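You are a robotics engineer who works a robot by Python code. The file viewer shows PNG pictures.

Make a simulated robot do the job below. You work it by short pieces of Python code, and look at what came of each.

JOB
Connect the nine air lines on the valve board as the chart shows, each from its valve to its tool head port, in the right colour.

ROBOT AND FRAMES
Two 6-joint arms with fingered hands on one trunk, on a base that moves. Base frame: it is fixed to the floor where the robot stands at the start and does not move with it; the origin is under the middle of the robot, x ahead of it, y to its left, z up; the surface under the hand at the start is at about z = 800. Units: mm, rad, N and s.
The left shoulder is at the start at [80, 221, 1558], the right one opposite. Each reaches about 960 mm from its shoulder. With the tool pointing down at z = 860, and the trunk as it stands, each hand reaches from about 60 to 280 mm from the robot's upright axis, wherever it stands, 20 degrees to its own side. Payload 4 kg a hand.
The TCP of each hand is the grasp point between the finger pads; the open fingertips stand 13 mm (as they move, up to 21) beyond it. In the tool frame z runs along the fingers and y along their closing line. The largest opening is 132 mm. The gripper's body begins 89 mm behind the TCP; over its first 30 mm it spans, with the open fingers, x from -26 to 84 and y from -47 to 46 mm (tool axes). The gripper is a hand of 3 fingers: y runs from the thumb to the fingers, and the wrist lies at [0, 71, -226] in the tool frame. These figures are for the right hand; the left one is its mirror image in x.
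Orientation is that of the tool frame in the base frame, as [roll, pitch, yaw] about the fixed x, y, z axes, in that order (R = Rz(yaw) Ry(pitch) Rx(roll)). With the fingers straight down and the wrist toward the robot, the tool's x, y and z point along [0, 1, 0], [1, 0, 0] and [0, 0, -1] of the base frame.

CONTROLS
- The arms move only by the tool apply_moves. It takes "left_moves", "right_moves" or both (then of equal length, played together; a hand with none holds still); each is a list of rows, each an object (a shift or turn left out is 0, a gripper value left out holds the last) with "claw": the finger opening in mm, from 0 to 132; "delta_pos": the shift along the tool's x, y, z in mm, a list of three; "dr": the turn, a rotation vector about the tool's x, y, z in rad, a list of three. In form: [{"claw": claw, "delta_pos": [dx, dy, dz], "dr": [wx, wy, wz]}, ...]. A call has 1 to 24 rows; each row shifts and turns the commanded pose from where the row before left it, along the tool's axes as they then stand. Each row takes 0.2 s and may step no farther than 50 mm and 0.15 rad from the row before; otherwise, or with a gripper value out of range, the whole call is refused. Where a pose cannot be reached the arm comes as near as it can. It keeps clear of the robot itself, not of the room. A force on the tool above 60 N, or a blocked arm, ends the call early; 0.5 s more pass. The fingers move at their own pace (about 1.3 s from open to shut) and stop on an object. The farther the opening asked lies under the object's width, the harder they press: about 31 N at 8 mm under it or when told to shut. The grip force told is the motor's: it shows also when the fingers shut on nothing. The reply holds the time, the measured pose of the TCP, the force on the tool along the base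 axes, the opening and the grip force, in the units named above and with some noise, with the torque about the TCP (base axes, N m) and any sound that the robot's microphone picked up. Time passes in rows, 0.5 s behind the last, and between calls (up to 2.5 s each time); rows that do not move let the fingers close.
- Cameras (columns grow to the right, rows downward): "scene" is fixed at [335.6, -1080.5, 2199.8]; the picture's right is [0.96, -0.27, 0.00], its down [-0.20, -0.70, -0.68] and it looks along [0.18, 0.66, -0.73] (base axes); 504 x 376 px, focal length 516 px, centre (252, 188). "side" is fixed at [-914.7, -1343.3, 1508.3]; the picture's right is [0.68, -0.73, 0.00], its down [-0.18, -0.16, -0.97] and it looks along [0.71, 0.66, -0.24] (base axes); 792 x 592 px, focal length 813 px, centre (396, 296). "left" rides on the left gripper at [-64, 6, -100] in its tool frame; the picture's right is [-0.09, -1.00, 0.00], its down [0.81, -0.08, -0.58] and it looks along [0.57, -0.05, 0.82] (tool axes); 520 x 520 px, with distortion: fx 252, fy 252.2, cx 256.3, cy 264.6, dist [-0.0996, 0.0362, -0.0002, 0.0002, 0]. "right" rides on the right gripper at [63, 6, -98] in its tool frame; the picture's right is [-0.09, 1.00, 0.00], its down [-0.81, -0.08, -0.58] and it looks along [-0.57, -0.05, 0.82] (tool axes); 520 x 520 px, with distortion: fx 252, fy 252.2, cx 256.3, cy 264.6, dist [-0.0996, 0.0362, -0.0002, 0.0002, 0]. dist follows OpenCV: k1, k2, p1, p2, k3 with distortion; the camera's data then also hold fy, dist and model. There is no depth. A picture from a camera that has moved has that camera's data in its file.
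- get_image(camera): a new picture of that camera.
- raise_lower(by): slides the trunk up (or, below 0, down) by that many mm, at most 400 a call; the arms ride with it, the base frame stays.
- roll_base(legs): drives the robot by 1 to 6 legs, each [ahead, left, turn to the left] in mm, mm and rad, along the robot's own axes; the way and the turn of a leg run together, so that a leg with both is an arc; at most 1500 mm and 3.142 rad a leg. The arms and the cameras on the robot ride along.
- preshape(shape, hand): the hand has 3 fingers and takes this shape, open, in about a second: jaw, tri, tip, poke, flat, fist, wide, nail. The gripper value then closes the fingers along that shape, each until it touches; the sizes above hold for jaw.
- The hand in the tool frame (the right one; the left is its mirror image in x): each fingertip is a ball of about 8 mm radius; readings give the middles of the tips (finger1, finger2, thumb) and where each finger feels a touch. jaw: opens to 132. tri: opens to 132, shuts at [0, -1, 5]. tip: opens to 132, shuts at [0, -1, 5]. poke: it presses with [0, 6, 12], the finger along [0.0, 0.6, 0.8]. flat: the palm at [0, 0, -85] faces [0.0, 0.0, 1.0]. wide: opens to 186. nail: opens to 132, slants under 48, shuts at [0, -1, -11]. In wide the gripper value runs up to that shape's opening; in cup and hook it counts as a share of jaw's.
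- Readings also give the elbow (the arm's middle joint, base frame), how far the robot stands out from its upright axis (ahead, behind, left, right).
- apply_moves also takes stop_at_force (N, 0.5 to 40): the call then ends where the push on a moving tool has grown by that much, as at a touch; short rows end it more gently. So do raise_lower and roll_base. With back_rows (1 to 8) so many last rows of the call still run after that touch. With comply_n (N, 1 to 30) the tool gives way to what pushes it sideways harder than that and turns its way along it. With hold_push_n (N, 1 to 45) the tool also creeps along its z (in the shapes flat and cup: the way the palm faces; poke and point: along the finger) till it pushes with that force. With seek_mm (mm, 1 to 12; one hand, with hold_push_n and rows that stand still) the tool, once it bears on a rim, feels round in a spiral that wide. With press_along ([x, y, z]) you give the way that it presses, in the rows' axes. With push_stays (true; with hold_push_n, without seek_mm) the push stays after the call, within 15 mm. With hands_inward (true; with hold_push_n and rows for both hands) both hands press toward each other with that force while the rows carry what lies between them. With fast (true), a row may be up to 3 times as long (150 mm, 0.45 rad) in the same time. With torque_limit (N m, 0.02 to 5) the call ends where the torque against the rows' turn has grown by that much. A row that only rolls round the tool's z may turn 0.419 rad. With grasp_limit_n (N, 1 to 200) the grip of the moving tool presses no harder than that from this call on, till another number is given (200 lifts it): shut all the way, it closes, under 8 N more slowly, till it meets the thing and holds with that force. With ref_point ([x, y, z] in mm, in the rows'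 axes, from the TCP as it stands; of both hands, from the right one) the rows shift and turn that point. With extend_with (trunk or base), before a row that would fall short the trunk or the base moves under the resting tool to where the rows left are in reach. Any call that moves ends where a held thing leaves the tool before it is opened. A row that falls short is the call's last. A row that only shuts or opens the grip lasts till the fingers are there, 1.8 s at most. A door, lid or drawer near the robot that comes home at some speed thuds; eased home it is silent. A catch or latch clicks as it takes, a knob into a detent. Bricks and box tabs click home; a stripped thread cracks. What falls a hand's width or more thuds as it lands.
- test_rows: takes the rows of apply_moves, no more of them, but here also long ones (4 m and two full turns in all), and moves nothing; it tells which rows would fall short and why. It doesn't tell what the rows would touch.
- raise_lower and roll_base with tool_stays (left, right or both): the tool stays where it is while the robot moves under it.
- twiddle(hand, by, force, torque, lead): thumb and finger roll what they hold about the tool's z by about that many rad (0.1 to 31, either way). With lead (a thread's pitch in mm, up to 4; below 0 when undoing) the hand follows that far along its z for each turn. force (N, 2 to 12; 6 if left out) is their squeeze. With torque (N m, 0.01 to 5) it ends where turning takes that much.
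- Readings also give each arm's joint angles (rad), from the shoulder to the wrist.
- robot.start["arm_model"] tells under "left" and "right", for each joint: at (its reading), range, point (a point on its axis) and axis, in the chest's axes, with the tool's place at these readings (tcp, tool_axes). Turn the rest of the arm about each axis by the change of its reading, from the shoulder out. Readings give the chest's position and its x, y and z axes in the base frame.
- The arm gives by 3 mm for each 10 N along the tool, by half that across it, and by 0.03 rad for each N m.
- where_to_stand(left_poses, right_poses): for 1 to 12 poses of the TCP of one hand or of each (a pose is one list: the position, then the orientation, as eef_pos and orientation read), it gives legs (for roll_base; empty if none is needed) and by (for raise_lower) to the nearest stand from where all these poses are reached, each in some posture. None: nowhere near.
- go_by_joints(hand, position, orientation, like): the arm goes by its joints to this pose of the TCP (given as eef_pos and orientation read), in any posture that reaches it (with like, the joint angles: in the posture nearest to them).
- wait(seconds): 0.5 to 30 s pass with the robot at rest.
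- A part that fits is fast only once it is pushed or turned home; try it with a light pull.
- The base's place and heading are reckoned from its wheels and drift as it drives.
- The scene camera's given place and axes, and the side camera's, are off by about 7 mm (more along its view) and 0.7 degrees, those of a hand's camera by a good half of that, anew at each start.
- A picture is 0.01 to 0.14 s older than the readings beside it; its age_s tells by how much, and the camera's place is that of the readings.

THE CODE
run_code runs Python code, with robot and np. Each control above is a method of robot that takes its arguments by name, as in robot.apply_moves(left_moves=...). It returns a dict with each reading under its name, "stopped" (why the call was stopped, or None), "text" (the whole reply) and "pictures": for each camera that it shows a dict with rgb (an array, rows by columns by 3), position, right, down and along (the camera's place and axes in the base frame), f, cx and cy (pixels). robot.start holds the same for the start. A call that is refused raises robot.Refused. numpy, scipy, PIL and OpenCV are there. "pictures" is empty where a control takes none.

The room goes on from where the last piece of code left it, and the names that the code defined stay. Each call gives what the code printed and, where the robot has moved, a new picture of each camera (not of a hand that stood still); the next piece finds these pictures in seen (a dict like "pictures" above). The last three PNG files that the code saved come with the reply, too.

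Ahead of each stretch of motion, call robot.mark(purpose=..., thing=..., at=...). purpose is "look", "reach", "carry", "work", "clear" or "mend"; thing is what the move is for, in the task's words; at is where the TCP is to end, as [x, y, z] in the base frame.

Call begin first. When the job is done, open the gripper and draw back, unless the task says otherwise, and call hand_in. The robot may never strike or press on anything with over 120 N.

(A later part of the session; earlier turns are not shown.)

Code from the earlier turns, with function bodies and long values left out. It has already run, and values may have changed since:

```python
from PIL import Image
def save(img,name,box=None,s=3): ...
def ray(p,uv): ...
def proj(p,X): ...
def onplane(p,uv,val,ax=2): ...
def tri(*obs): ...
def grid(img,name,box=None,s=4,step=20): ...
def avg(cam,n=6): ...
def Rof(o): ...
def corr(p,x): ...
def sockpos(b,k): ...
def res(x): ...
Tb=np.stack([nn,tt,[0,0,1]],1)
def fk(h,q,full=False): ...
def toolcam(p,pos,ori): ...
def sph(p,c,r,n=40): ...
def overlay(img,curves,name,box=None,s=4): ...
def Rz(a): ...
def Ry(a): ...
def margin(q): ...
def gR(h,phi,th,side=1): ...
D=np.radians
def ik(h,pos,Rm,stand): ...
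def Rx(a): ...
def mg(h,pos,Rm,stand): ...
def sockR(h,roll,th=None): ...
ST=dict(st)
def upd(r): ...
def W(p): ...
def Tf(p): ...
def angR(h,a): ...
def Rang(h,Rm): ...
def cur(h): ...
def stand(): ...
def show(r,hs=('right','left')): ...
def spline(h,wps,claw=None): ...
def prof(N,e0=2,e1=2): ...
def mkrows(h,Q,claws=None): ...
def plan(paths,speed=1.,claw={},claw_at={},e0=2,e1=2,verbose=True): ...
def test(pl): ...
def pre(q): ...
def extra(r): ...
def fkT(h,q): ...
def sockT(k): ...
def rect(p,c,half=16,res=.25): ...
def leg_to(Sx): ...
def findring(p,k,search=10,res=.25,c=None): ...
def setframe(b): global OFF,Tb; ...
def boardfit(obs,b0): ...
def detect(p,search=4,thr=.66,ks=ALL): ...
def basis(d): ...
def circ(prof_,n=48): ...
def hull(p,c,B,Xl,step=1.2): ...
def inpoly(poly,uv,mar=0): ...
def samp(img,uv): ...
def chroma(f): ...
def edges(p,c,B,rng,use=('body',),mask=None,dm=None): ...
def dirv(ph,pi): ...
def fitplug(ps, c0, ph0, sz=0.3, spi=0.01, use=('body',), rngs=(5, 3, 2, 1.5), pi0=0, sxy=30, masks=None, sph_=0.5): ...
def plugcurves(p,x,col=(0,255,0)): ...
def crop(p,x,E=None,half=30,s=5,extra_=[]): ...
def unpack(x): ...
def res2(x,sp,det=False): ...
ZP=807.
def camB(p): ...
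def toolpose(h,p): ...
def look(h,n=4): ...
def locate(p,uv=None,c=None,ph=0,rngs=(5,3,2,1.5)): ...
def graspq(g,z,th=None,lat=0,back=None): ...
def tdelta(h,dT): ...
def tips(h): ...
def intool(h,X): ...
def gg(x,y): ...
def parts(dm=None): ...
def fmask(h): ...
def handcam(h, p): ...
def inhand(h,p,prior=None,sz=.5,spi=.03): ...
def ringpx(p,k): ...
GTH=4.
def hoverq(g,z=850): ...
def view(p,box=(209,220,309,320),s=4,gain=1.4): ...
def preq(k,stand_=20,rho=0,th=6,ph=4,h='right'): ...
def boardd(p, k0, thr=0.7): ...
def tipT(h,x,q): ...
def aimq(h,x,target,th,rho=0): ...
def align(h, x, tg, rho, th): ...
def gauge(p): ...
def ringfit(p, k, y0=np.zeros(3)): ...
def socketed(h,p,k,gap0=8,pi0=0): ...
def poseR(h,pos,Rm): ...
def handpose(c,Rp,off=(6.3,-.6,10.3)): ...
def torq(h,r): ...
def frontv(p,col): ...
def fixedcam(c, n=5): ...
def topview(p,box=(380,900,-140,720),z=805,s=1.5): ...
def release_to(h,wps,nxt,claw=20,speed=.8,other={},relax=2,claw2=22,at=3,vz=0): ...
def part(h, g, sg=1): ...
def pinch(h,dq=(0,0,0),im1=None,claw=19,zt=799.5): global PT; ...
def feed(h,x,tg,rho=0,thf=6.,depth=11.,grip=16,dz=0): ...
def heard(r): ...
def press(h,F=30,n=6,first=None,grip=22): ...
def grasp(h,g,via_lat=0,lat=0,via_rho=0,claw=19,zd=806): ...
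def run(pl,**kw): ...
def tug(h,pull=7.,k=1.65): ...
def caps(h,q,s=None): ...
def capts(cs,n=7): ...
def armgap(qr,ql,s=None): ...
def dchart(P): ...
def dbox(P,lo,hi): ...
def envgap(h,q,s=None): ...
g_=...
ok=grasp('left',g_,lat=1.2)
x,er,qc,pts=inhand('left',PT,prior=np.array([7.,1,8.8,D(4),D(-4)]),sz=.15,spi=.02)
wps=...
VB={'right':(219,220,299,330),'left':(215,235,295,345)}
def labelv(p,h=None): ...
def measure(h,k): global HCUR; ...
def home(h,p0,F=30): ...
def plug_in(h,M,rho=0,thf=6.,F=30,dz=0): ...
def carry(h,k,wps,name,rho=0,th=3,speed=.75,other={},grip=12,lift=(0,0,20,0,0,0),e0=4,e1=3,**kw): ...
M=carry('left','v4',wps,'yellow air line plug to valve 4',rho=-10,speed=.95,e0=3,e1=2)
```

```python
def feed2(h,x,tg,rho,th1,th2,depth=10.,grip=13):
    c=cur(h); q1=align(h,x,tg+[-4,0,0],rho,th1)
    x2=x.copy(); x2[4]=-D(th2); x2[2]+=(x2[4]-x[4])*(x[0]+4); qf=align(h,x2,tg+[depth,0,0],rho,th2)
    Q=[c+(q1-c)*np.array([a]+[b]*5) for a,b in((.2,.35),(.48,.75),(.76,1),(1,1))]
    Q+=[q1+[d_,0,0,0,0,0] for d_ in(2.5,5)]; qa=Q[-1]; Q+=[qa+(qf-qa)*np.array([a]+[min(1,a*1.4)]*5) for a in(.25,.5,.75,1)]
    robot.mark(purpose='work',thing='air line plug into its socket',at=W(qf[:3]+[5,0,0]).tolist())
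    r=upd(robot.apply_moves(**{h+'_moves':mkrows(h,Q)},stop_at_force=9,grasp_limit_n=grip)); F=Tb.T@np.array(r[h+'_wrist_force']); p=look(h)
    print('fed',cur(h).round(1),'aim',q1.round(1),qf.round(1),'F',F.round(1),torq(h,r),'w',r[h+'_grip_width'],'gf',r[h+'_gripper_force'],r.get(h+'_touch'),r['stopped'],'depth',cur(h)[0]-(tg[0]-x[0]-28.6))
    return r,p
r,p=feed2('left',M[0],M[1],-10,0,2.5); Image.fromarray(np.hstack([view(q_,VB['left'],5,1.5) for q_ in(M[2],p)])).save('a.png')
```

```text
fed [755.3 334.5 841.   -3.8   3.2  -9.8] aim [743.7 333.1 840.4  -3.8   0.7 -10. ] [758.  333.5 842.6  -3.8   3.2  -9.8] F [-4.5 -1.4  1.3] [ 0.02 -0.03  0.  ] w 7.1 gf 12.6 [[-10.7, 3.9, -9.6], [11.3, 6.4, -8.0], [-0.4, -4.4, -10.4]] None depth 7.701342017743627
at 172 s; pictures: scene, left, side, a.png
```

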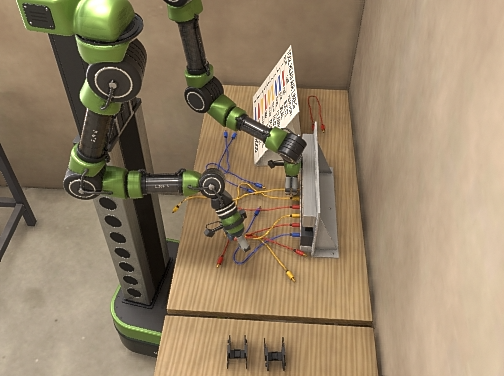

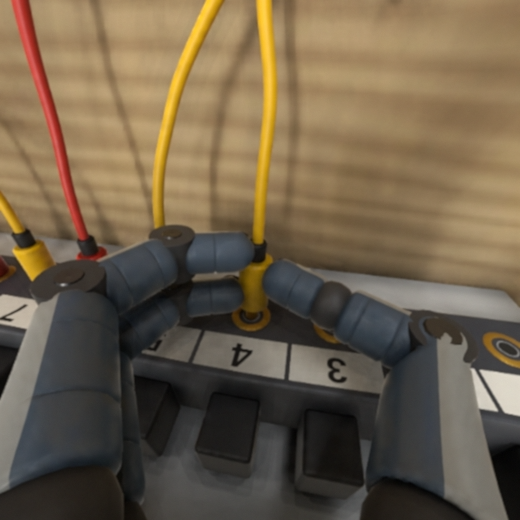

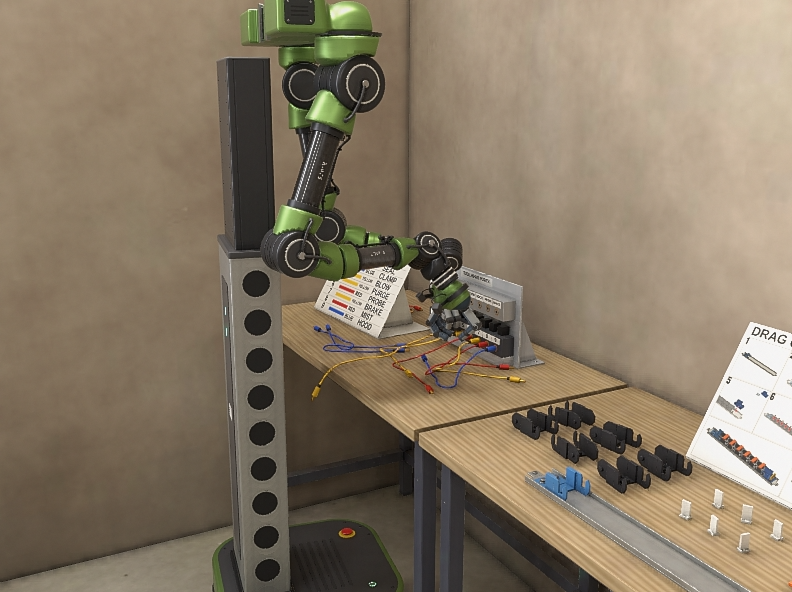

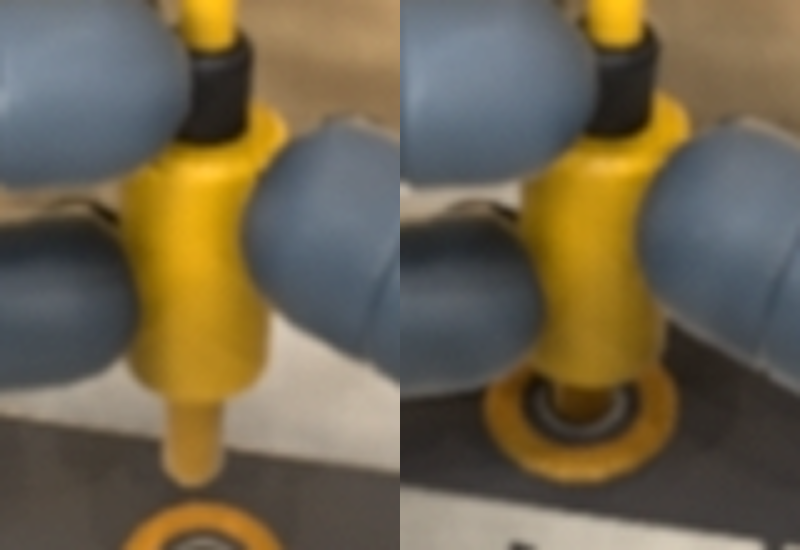

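```python
def reseat(h,down=3.,th=6.,k=1.65):
    c=cur(h); F0=-(Tb.T@np.array(ST[h+'_wrist_force']))[0]; up=np.array([0,-np.sin(D(c[5])),np.cos(D(c[5]))])
    q1=c+[-F0/k-.3,0,0,0,0,0]; q2=q1+np.r_[-down*up,0,th-c[4],0]
    r=upd(robot.apply_moves(**{h+'_moves':mkrows(h,[q1,q1,q1+(q2-q1)*.6,q2,q2,q2],[None,15.5,None,None,None,0])},grasp_limit_n=16))
    p=look(h); print('reseat',cur(h).round(1),'F',(Tb.T@np.array(r[h+'_wrist_force'])).round(1),'w',r[h+'_grip_width'],'gf',r[h+'_gripper_force'],r.get(h+'_touch'),r['stopped']); return r,p
r,p=reseat('left')
if r['left_grip_width']>8: r=home('left',p)
else: Image.fromarray(view(p,VB['left'],5,1.5)).save('a.png')
```

```text
reseat [753.7 335.  839.6  -4.2   5.8  -9.9] F [ 0.8 -0.7  0.5] w 8.1 gf 16.2 [[-11.0, 5.1, -10.2], [10.5, 7.4, -8.1], [-0.2, -5.4, -12.4]] None
pressed [763.3 334.3 839.   -4.    5.6  -9.7] F [-23.1  -2.2   2.7] [-0.01 -0.26  0.04] w 8.3 gf 21.8 [[-12.5, 6.4, -11.3], [11.4, 8.9, -9.9], [-0.3, -4.1, -12.5]] None ['heard: snap'] label 331.0
tug 18.2 [761.5 334.1 838.3  -3.9   6.1 -10. ] moved -1.8 F [4.1 2.1 4.7] w 8.3 gf 22.0 None [] label 335.0
at 179 s; pictures: scene, left, side, a.png
```

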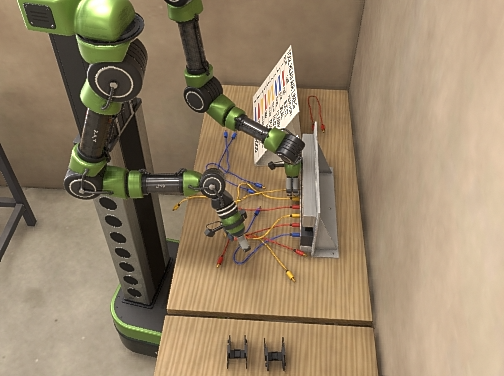

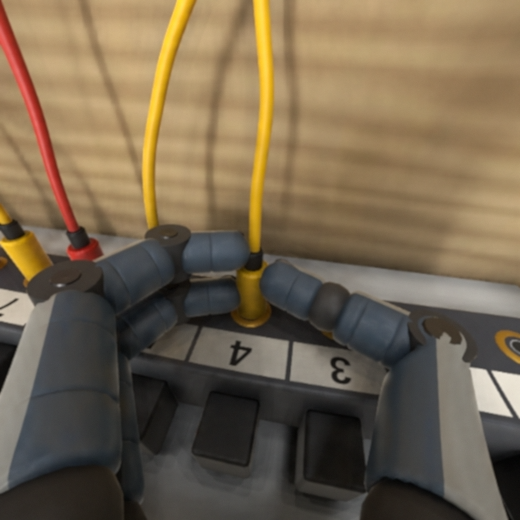

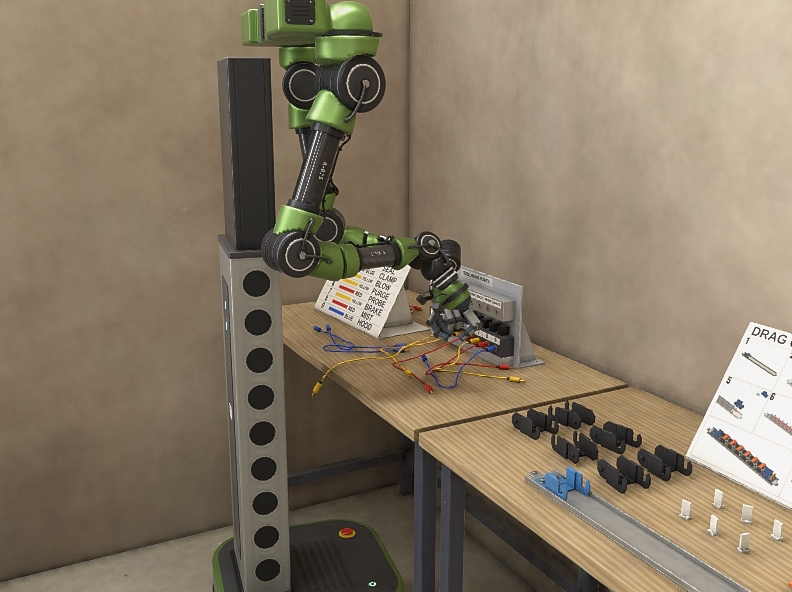

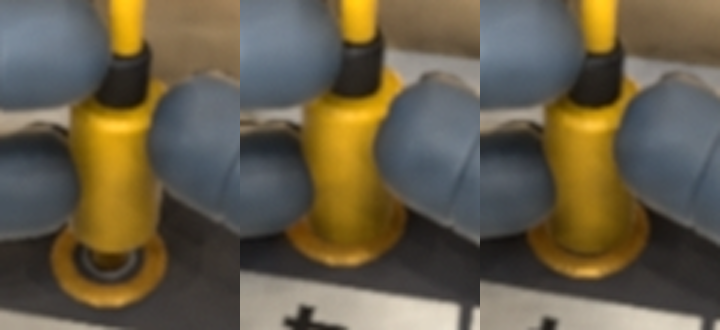

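```python
Image.fromarray(topview(fixedcam('scene'),(300,800,0,720),s=1.6)).save('a.png')
Image.fromarray(overlay(avg('side',5)['rgb'],[],None,(295,305,475,405),6)).save('b.png')
```

```text
at 179 s; pictures: a.png, b.png
```

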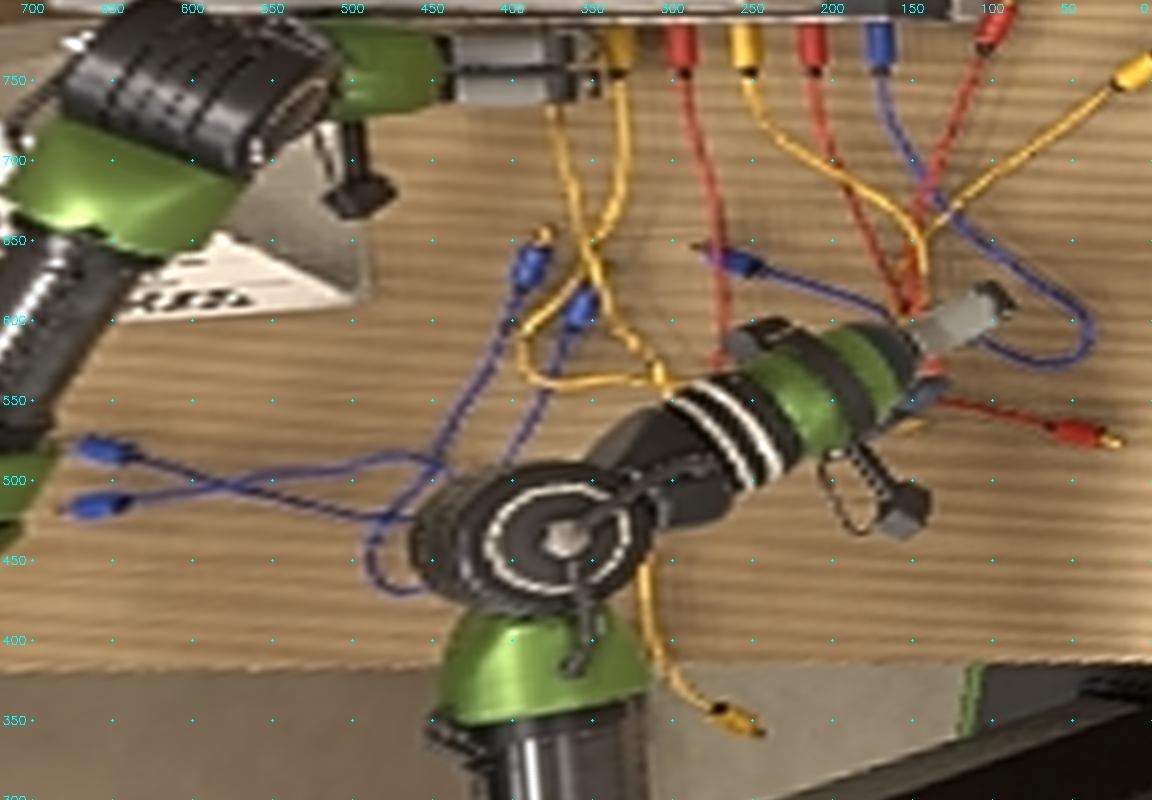

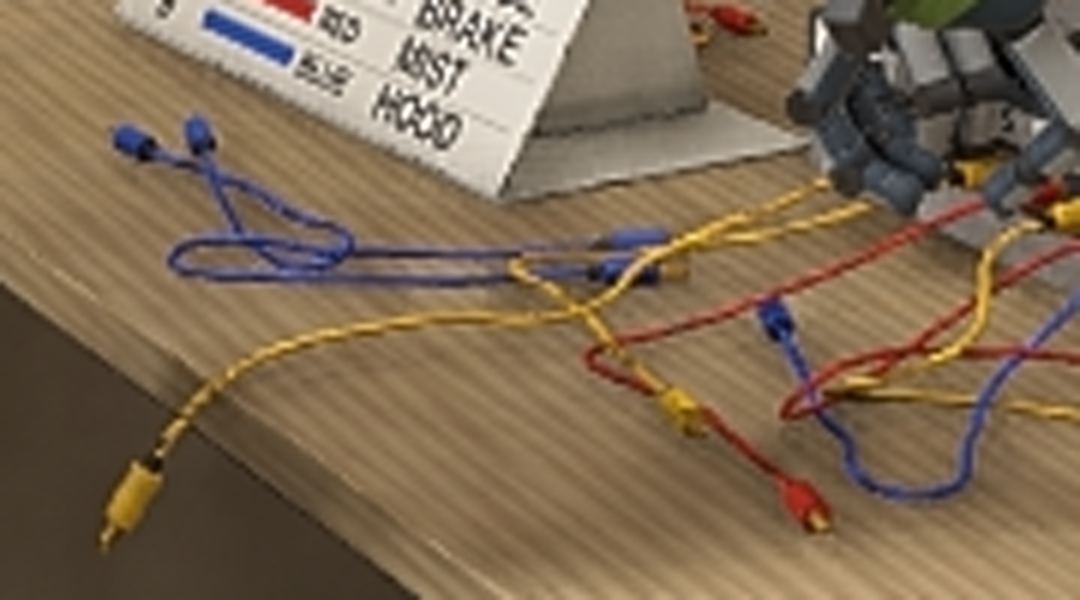

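```python
qh=graspq(np.array([636,384,ZP,-25]),862,th=GTH,lat=25); print(envgap('left',qh),envgap('left',graspq(np.array([636,384,ZP,-25]),818,th=GTH,lat=30)))
r=release_to('left',[np.r_[700,365,885,-12,5,-6],qh],'blue air line plug',relax=2.5,vz=2,claw2=72,at=3,speed=.6); show(r,['left']); pl_=look('left')
g_,x,er,ne=locate(pl_,c=(636,384),ph=-25,rngs=(8,5,3,2,1.5)); print(g_,er,ne)
Image.fromarray(topview(pl_,(540,720,280,460),810,4)).save('a.png')
```

```text
(24, 'th', 'chart') (20, 'th', 'chart')
left rows 9 margins [0.4, 0.36, 0.33, 0.32, 0.34, 0.39, 0.43, 0.47, 0.49]
t 182.3 stopped: None
  left [640.2 411.2 862.4 -24.9   4.1   0.3] F [0.121 0.255 0.6  ] w 72.2 gf 0.0 [[-11.7, 44.0, 4.2], [12.2, 43.6, 4.1], [0.3, -44.8, 5.2]] q [-0.422, -0.367, 0.0, 1.817, -0.705, -1.527, -1.325]
[634.695 384.587 807.004 -24.705] 0.4517256734837354 78
at 182 s; pictures: scene, left, side, a.png
```

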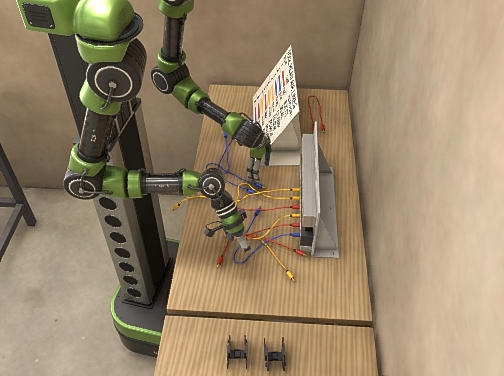

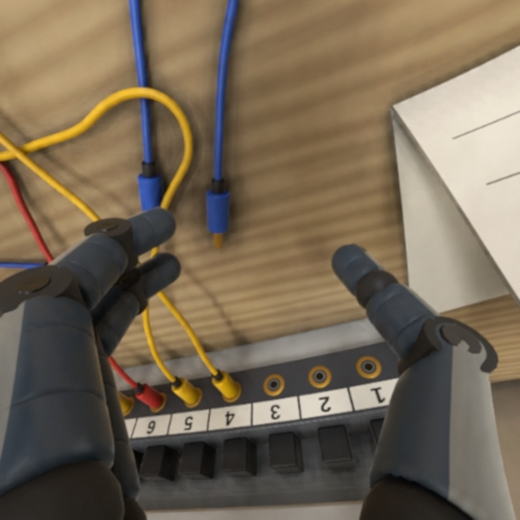

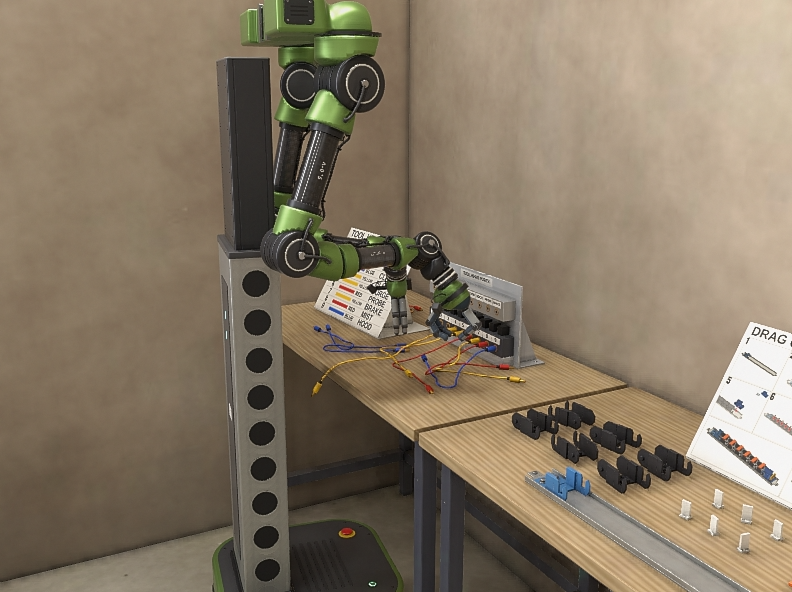

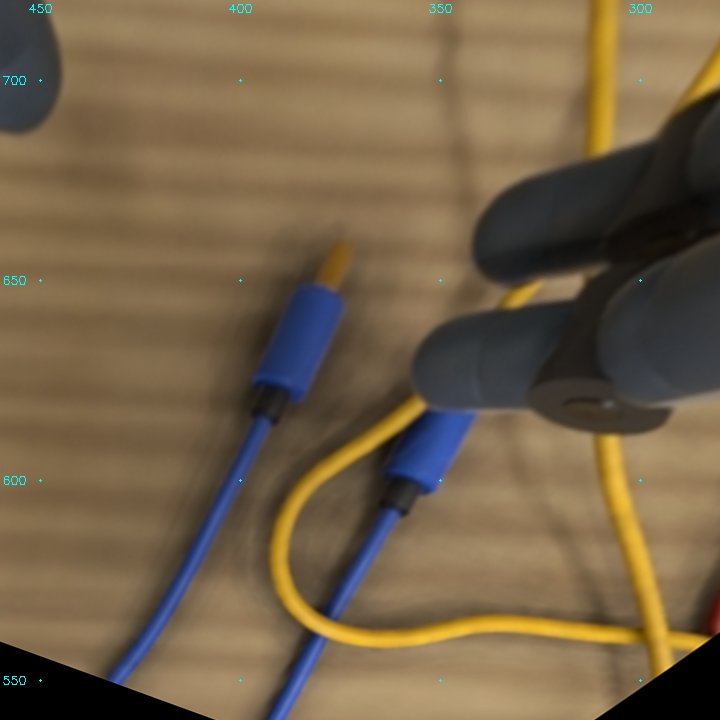

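```python
def part(h,g,sg=1,bias=0,over=2):
    G=lambda z,lat: graspq(g,z,th=GTH,lat=lat*sg+bias)
    pl=plan({h:[G(836,-29),G(817,-28.5)]},speed=.3,e0=1,e1=1,verbose=False)[h][0]
    Q=list(pl)+[G(816.5,-22),G(816.5,-13),G(816.5,-4),G(817,over),G(817.5,over),G(817,1),G(815,0),G(812,0),G(808,0)]
    cl=[None]*(len(pl)+4)+[21]*5
    r=upd(robot.apply_moves(**{h+'_moves':mkrows(h,Q,cl)})); show(r,[h]); return look(h)
pl_=part('left',g_,-1,1.4)
g_,x,er,ne=locate(pl_,c=g_,ph=g_[3]); print(g_,er,ne,intool('left',x[:3]))
overlay(pl_['rgb'],plugcurves(pl_,x),'a.png',(60,130,400,350),2.5);
```

```text
t 187.1 stopped: None
  left [626.5 388.7 808.3 -24.8   4.1  -0.2] F [-0.006  0.316 -0.4  ] w 21.3 gf 0.1 [[-11.5, 17.7, -10.4], [11.9, 18.2, -11.5], [0.4, -20.2, -12.3]] q [-0.52, -0.321, 0.0, 1.623, -0.689, -1.475, -1.154]
[634.374 385.214 806.992 -25.028] 0.6045260904461272 99 [7.232 0.622 1.025]
at 187 s; pictures: scene, left, side, a.png
```

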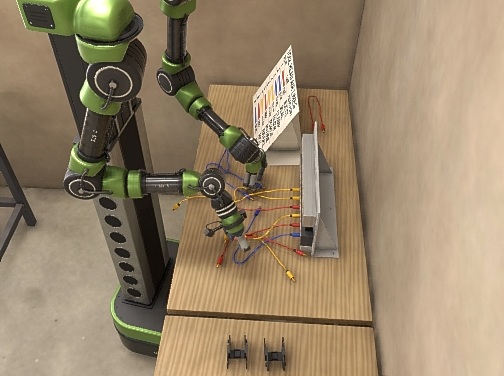

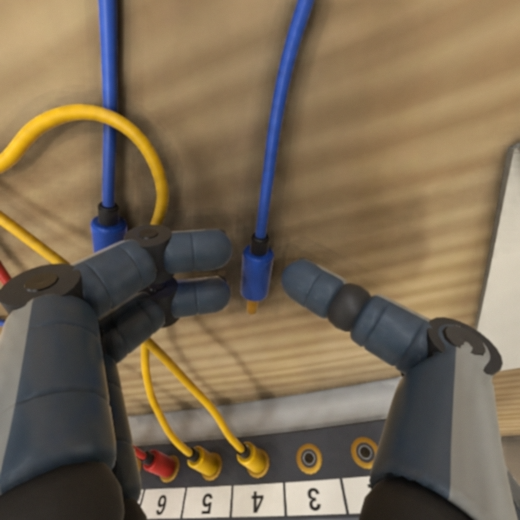

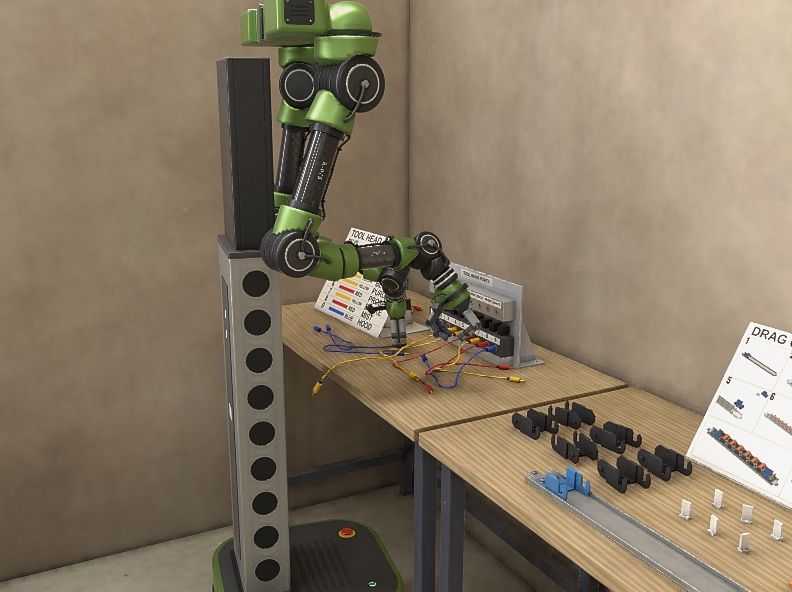

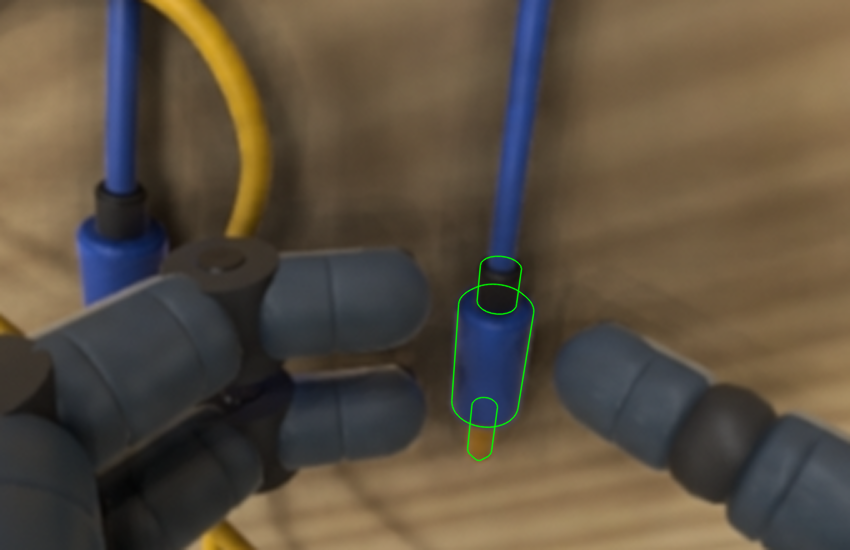

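```python
c=cur('left'); q2=graspq(g_,c[2],lat=1.4,back=6.8); ok=pinch('left',q2[:3]-c[:3]); print(ok)
if ok: M=carry('left','v3',[np.r_[680,378,848,-12,3,-6]],'blue air line plug to valve 3',rho=-10,speed=.6)
```

```text
stand z 797.9 F [0.9, 0.7, 4.5] [None, None, [-4.5, -17.8, -2.3]]
shut [628.9 389.  797.9 -24.8   4.1  -0.1] w 8.5 gf 7.9 F [0.1, -0.1, 2.2] [[-11.6, 11.0, -10.8], [11.8, 11.7, -10.9], [0.5, -13.3, -12.4]] [[-11.1, 5.8, -10.4], [11.2, 6.0, -9.3], [-1.8, -7.9, -7.7]] None
True
left rows 10 margins [0.55, 0.53, 0.5, 0.46, 0.43, 0.4, 0.39, 0.39, 0.4, 0.4]
w 7.7 gf 11.7 F [-0.3, -0.5, 0.3] None
pose [726.4 370.4 840.5  -3.8   2.8 -10.1] plug in hand [ 7.7 -1.6  8.8] [ 4.4 -1.9] 0.25 65 board [-1.   0.  -0.1] {'v2': 0.92, 'v3': 0.92} tip-socket [-19.7  -1.8  -0.1]
at 192 s; pictures: scene, left, side, a.png
```

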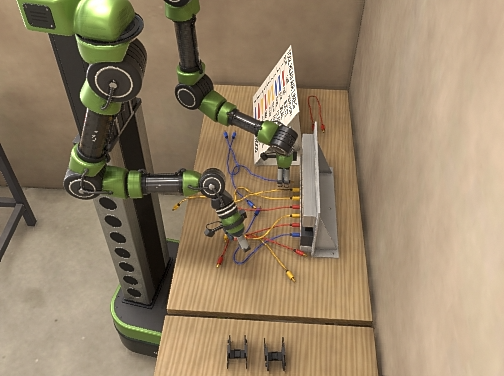

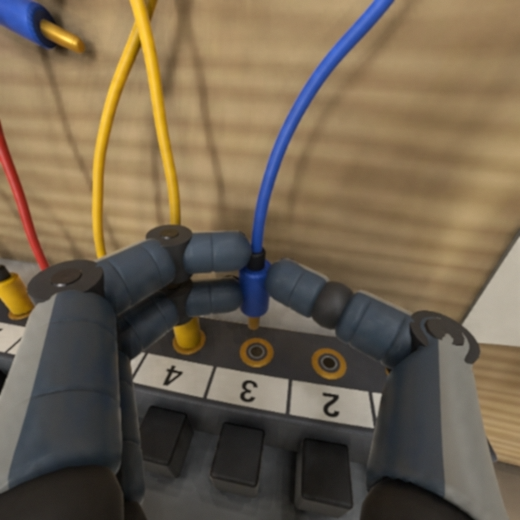

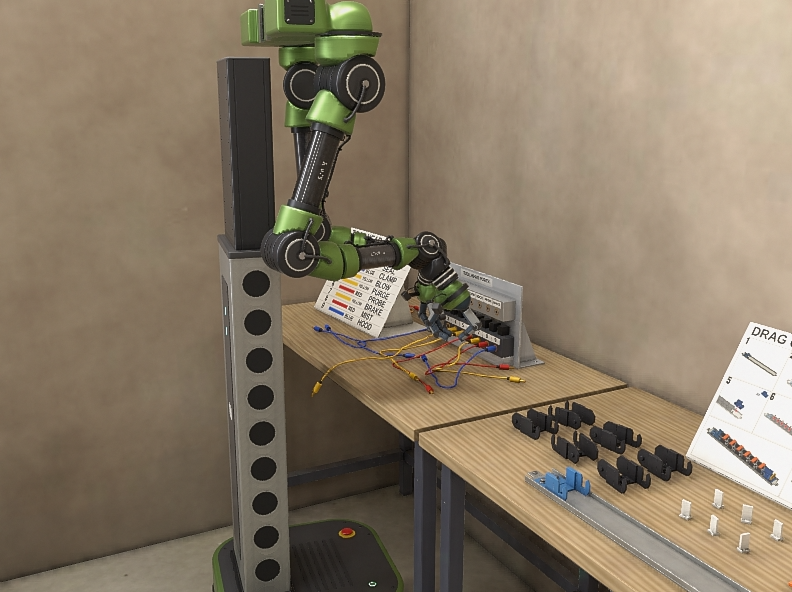

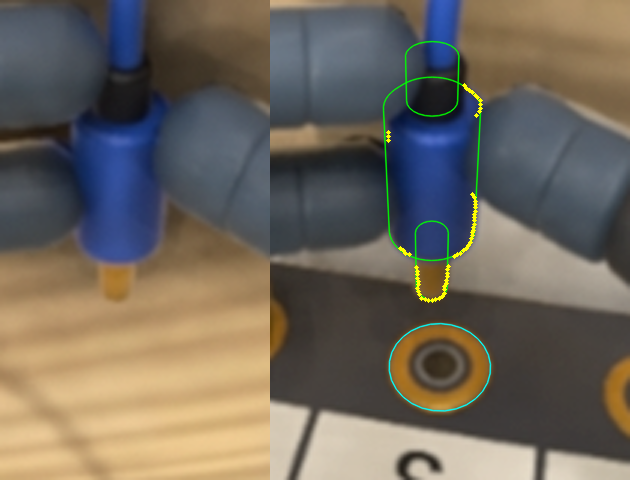

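```python
r=plug_in('left',M,rho=-10)
Image.fromarray(topview(fixedcam('scene'),(380,800,250,720),s=1.6)).save('b.png')
```

```text
fed [755.4 372.2 840.2  -4.2   6.4  -9.3] aim [757.6 372.7 840.6  -4.5   6.8  -9.5] F [-3.4 -0.2 -1.3] [-0.02 -0.04  0.04] w 7.6 gf 16.1 [[-10.6, 4.7, -11.4], [10.9, 6.3, -10.0], [-0.1, -6.2, -10.9]] None
depth 9.8 label 338.8 []
pressed [764.5 373.4 840.3  -4.3   6.1  -9. ] F [-25.8  -1.8   2.1] [-0.05 -0.25  0.05] w 7.9 gf 22.0 [[-10.8, 5.3, -8.5], [11.5, 6.6, -10.3], [-0.3, -5.7, -11.8]] None ['heard: snap'] label 325.9
tug 19.9 [764.  372.2 840.3  -4.3   6.8  -9.4] moved -0.5 F [5.3 1.8 0.5] w 7.6 gf 22.0 None [] label 329.0
at 197 s; pictures: scene, left, side, a.png, b.png
```

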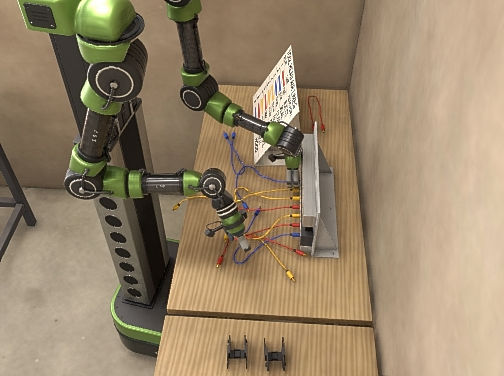

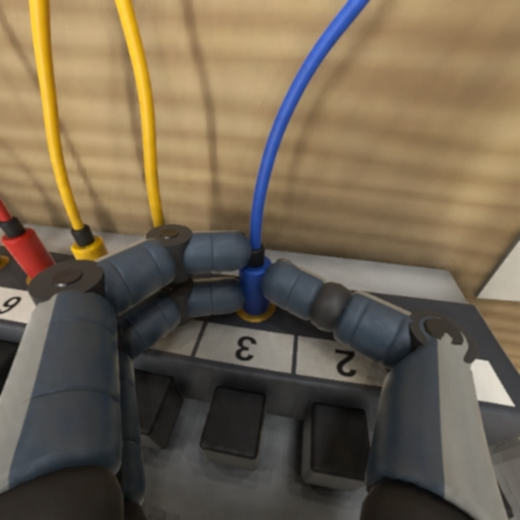

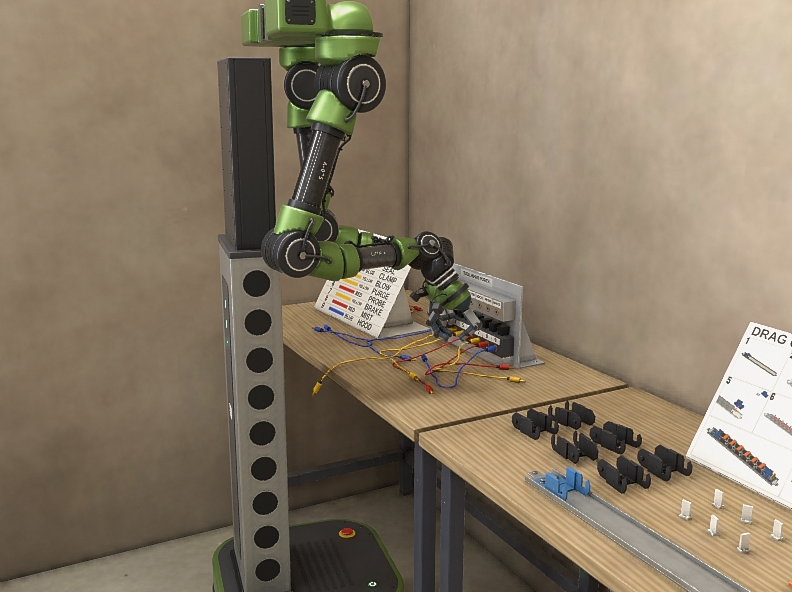

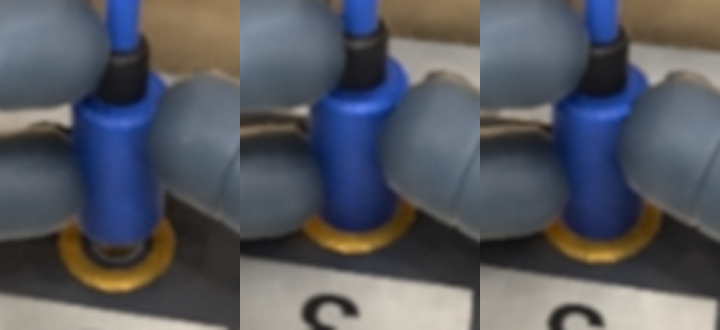

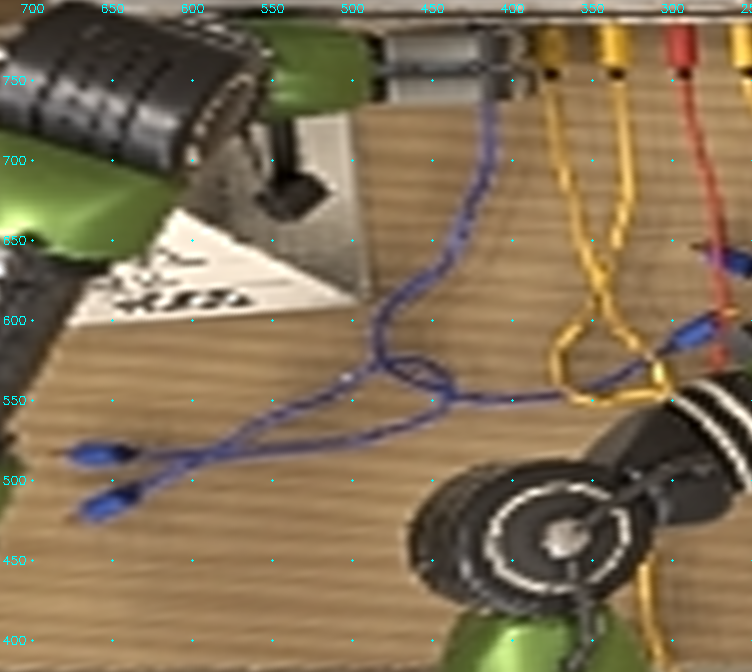

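```python
def check(h,wps,lead=True,s=None):
    c=cur(h); w=([c+[-7,0,22,0,0,0]] if lead else [])+wps; pl=plan({h:w},speed=.9,verbose=False); Q=pl[h][0]; o='left' if h=='right' else 'right'
    m=min(mg(h,q[:3],angR(h,q[3:]),stand()) for q in Q); eg=min(envgap(h,q) for q in Q[3:]); ag=min((armgap(cur(o),q) if h=='left' else armgap(q,cur(o))) for q in Q) if m>-.5 else None
    print('rows',len(Q),'margin',round(m,2),eg,ag); return m>.08 and eg[0]>8 and ag[0]>20
wps=[np.r_[660,390,885,12,5,-12],np.r_[555,510,875,55,4,-14],hoverq((517,657,90),846)+[0,0,0,0,0,-3]]
if check('left',wps):
    r=release_to('left',wps,'blue air line plug',relax=3,speed=.9); show(r,['left']); pl_=look('left')
    g_,x,er,ne=locate(pl_,c=(517,657),ph=90,rngs=(10,6,3,2,1.5)); print(g_,er,ne)
    overlay(pl_['rgb'],plugcurves(pl_,x),'a.png',(130,100,430,330),2)
```

```text
rows 16 margin 0.15 (40, 'th', 'chart') (191, 'wrist', 'wrist')
left rows 17 margins [0.44, 0.37, 0.28, 0.21, 0.18, 0.17, 0.17, 0.19, 0.22, 0.24, 0.26, 0.26, 0.25, 0.21, 0.18, 0.16, 0.14]
  >> ["left hand out of reach, approached as far as the arm can: row 11 (row 11: the arm would meet the robot's body; short by 18.0 mm and 0.087 rad)"]
t 201.5 stopped: short
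  left [555.7 510.5 875.8  54.7   3.7 -14.4] F [-0.316 -0.006  0.3  ] w 22.3 gf 0.1 [[-11.2, 19.0, -11.1], [12.0, 19.3, -10.6], [0.6, -19.9, -11.9]] q [0.232, -0.588, 0.0, 2.019, -0.319, -1.749, -0.651]
[505.96  642.369 807.     88.707] 0.55180186855455 17
at 201 s; pictures: scene, left, side, a.png
```

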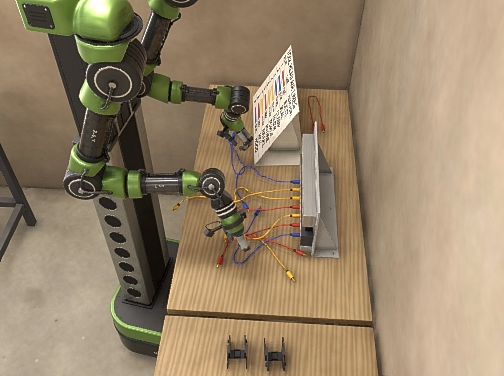

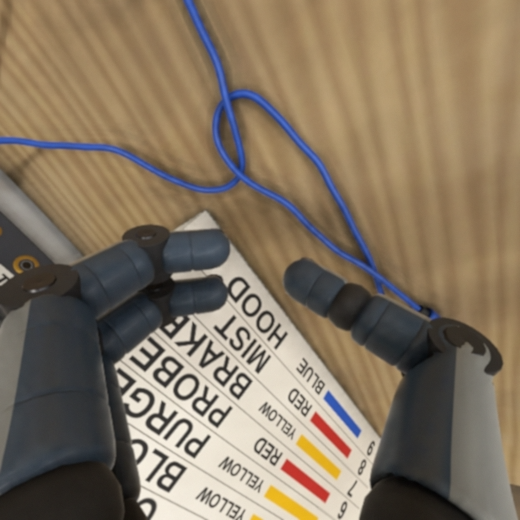

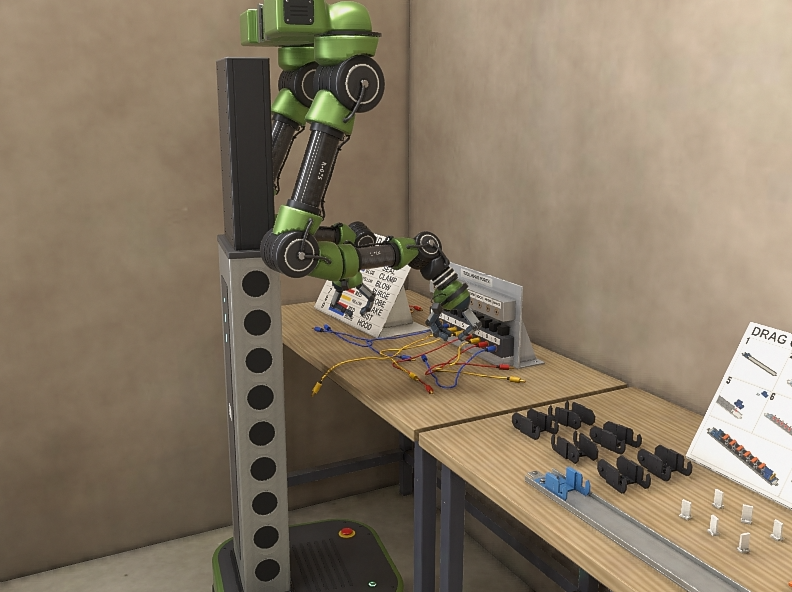

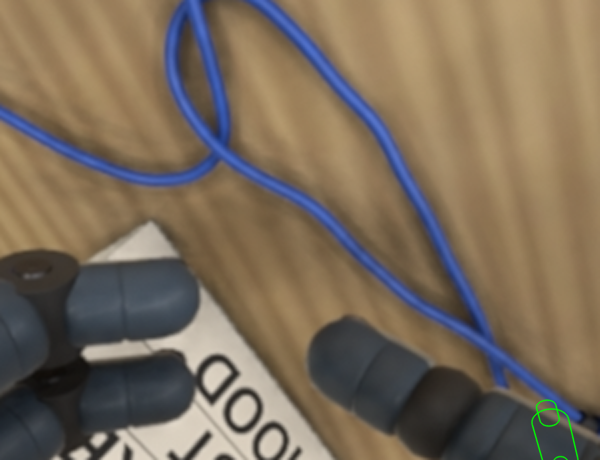

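```python
sc=fixedcam('scene'); Image.fromarray(topview(sc,(330,960,-140,1000),s=1.3)).save('a.png')
save(sc['rgb'],'b.png',s=2.5)
sd=fixedcam('side'); save(sd['rgb'],'c.png',s=1.6)
```

```text
at 201 s; pictures: a.png, b.png, c.png
```

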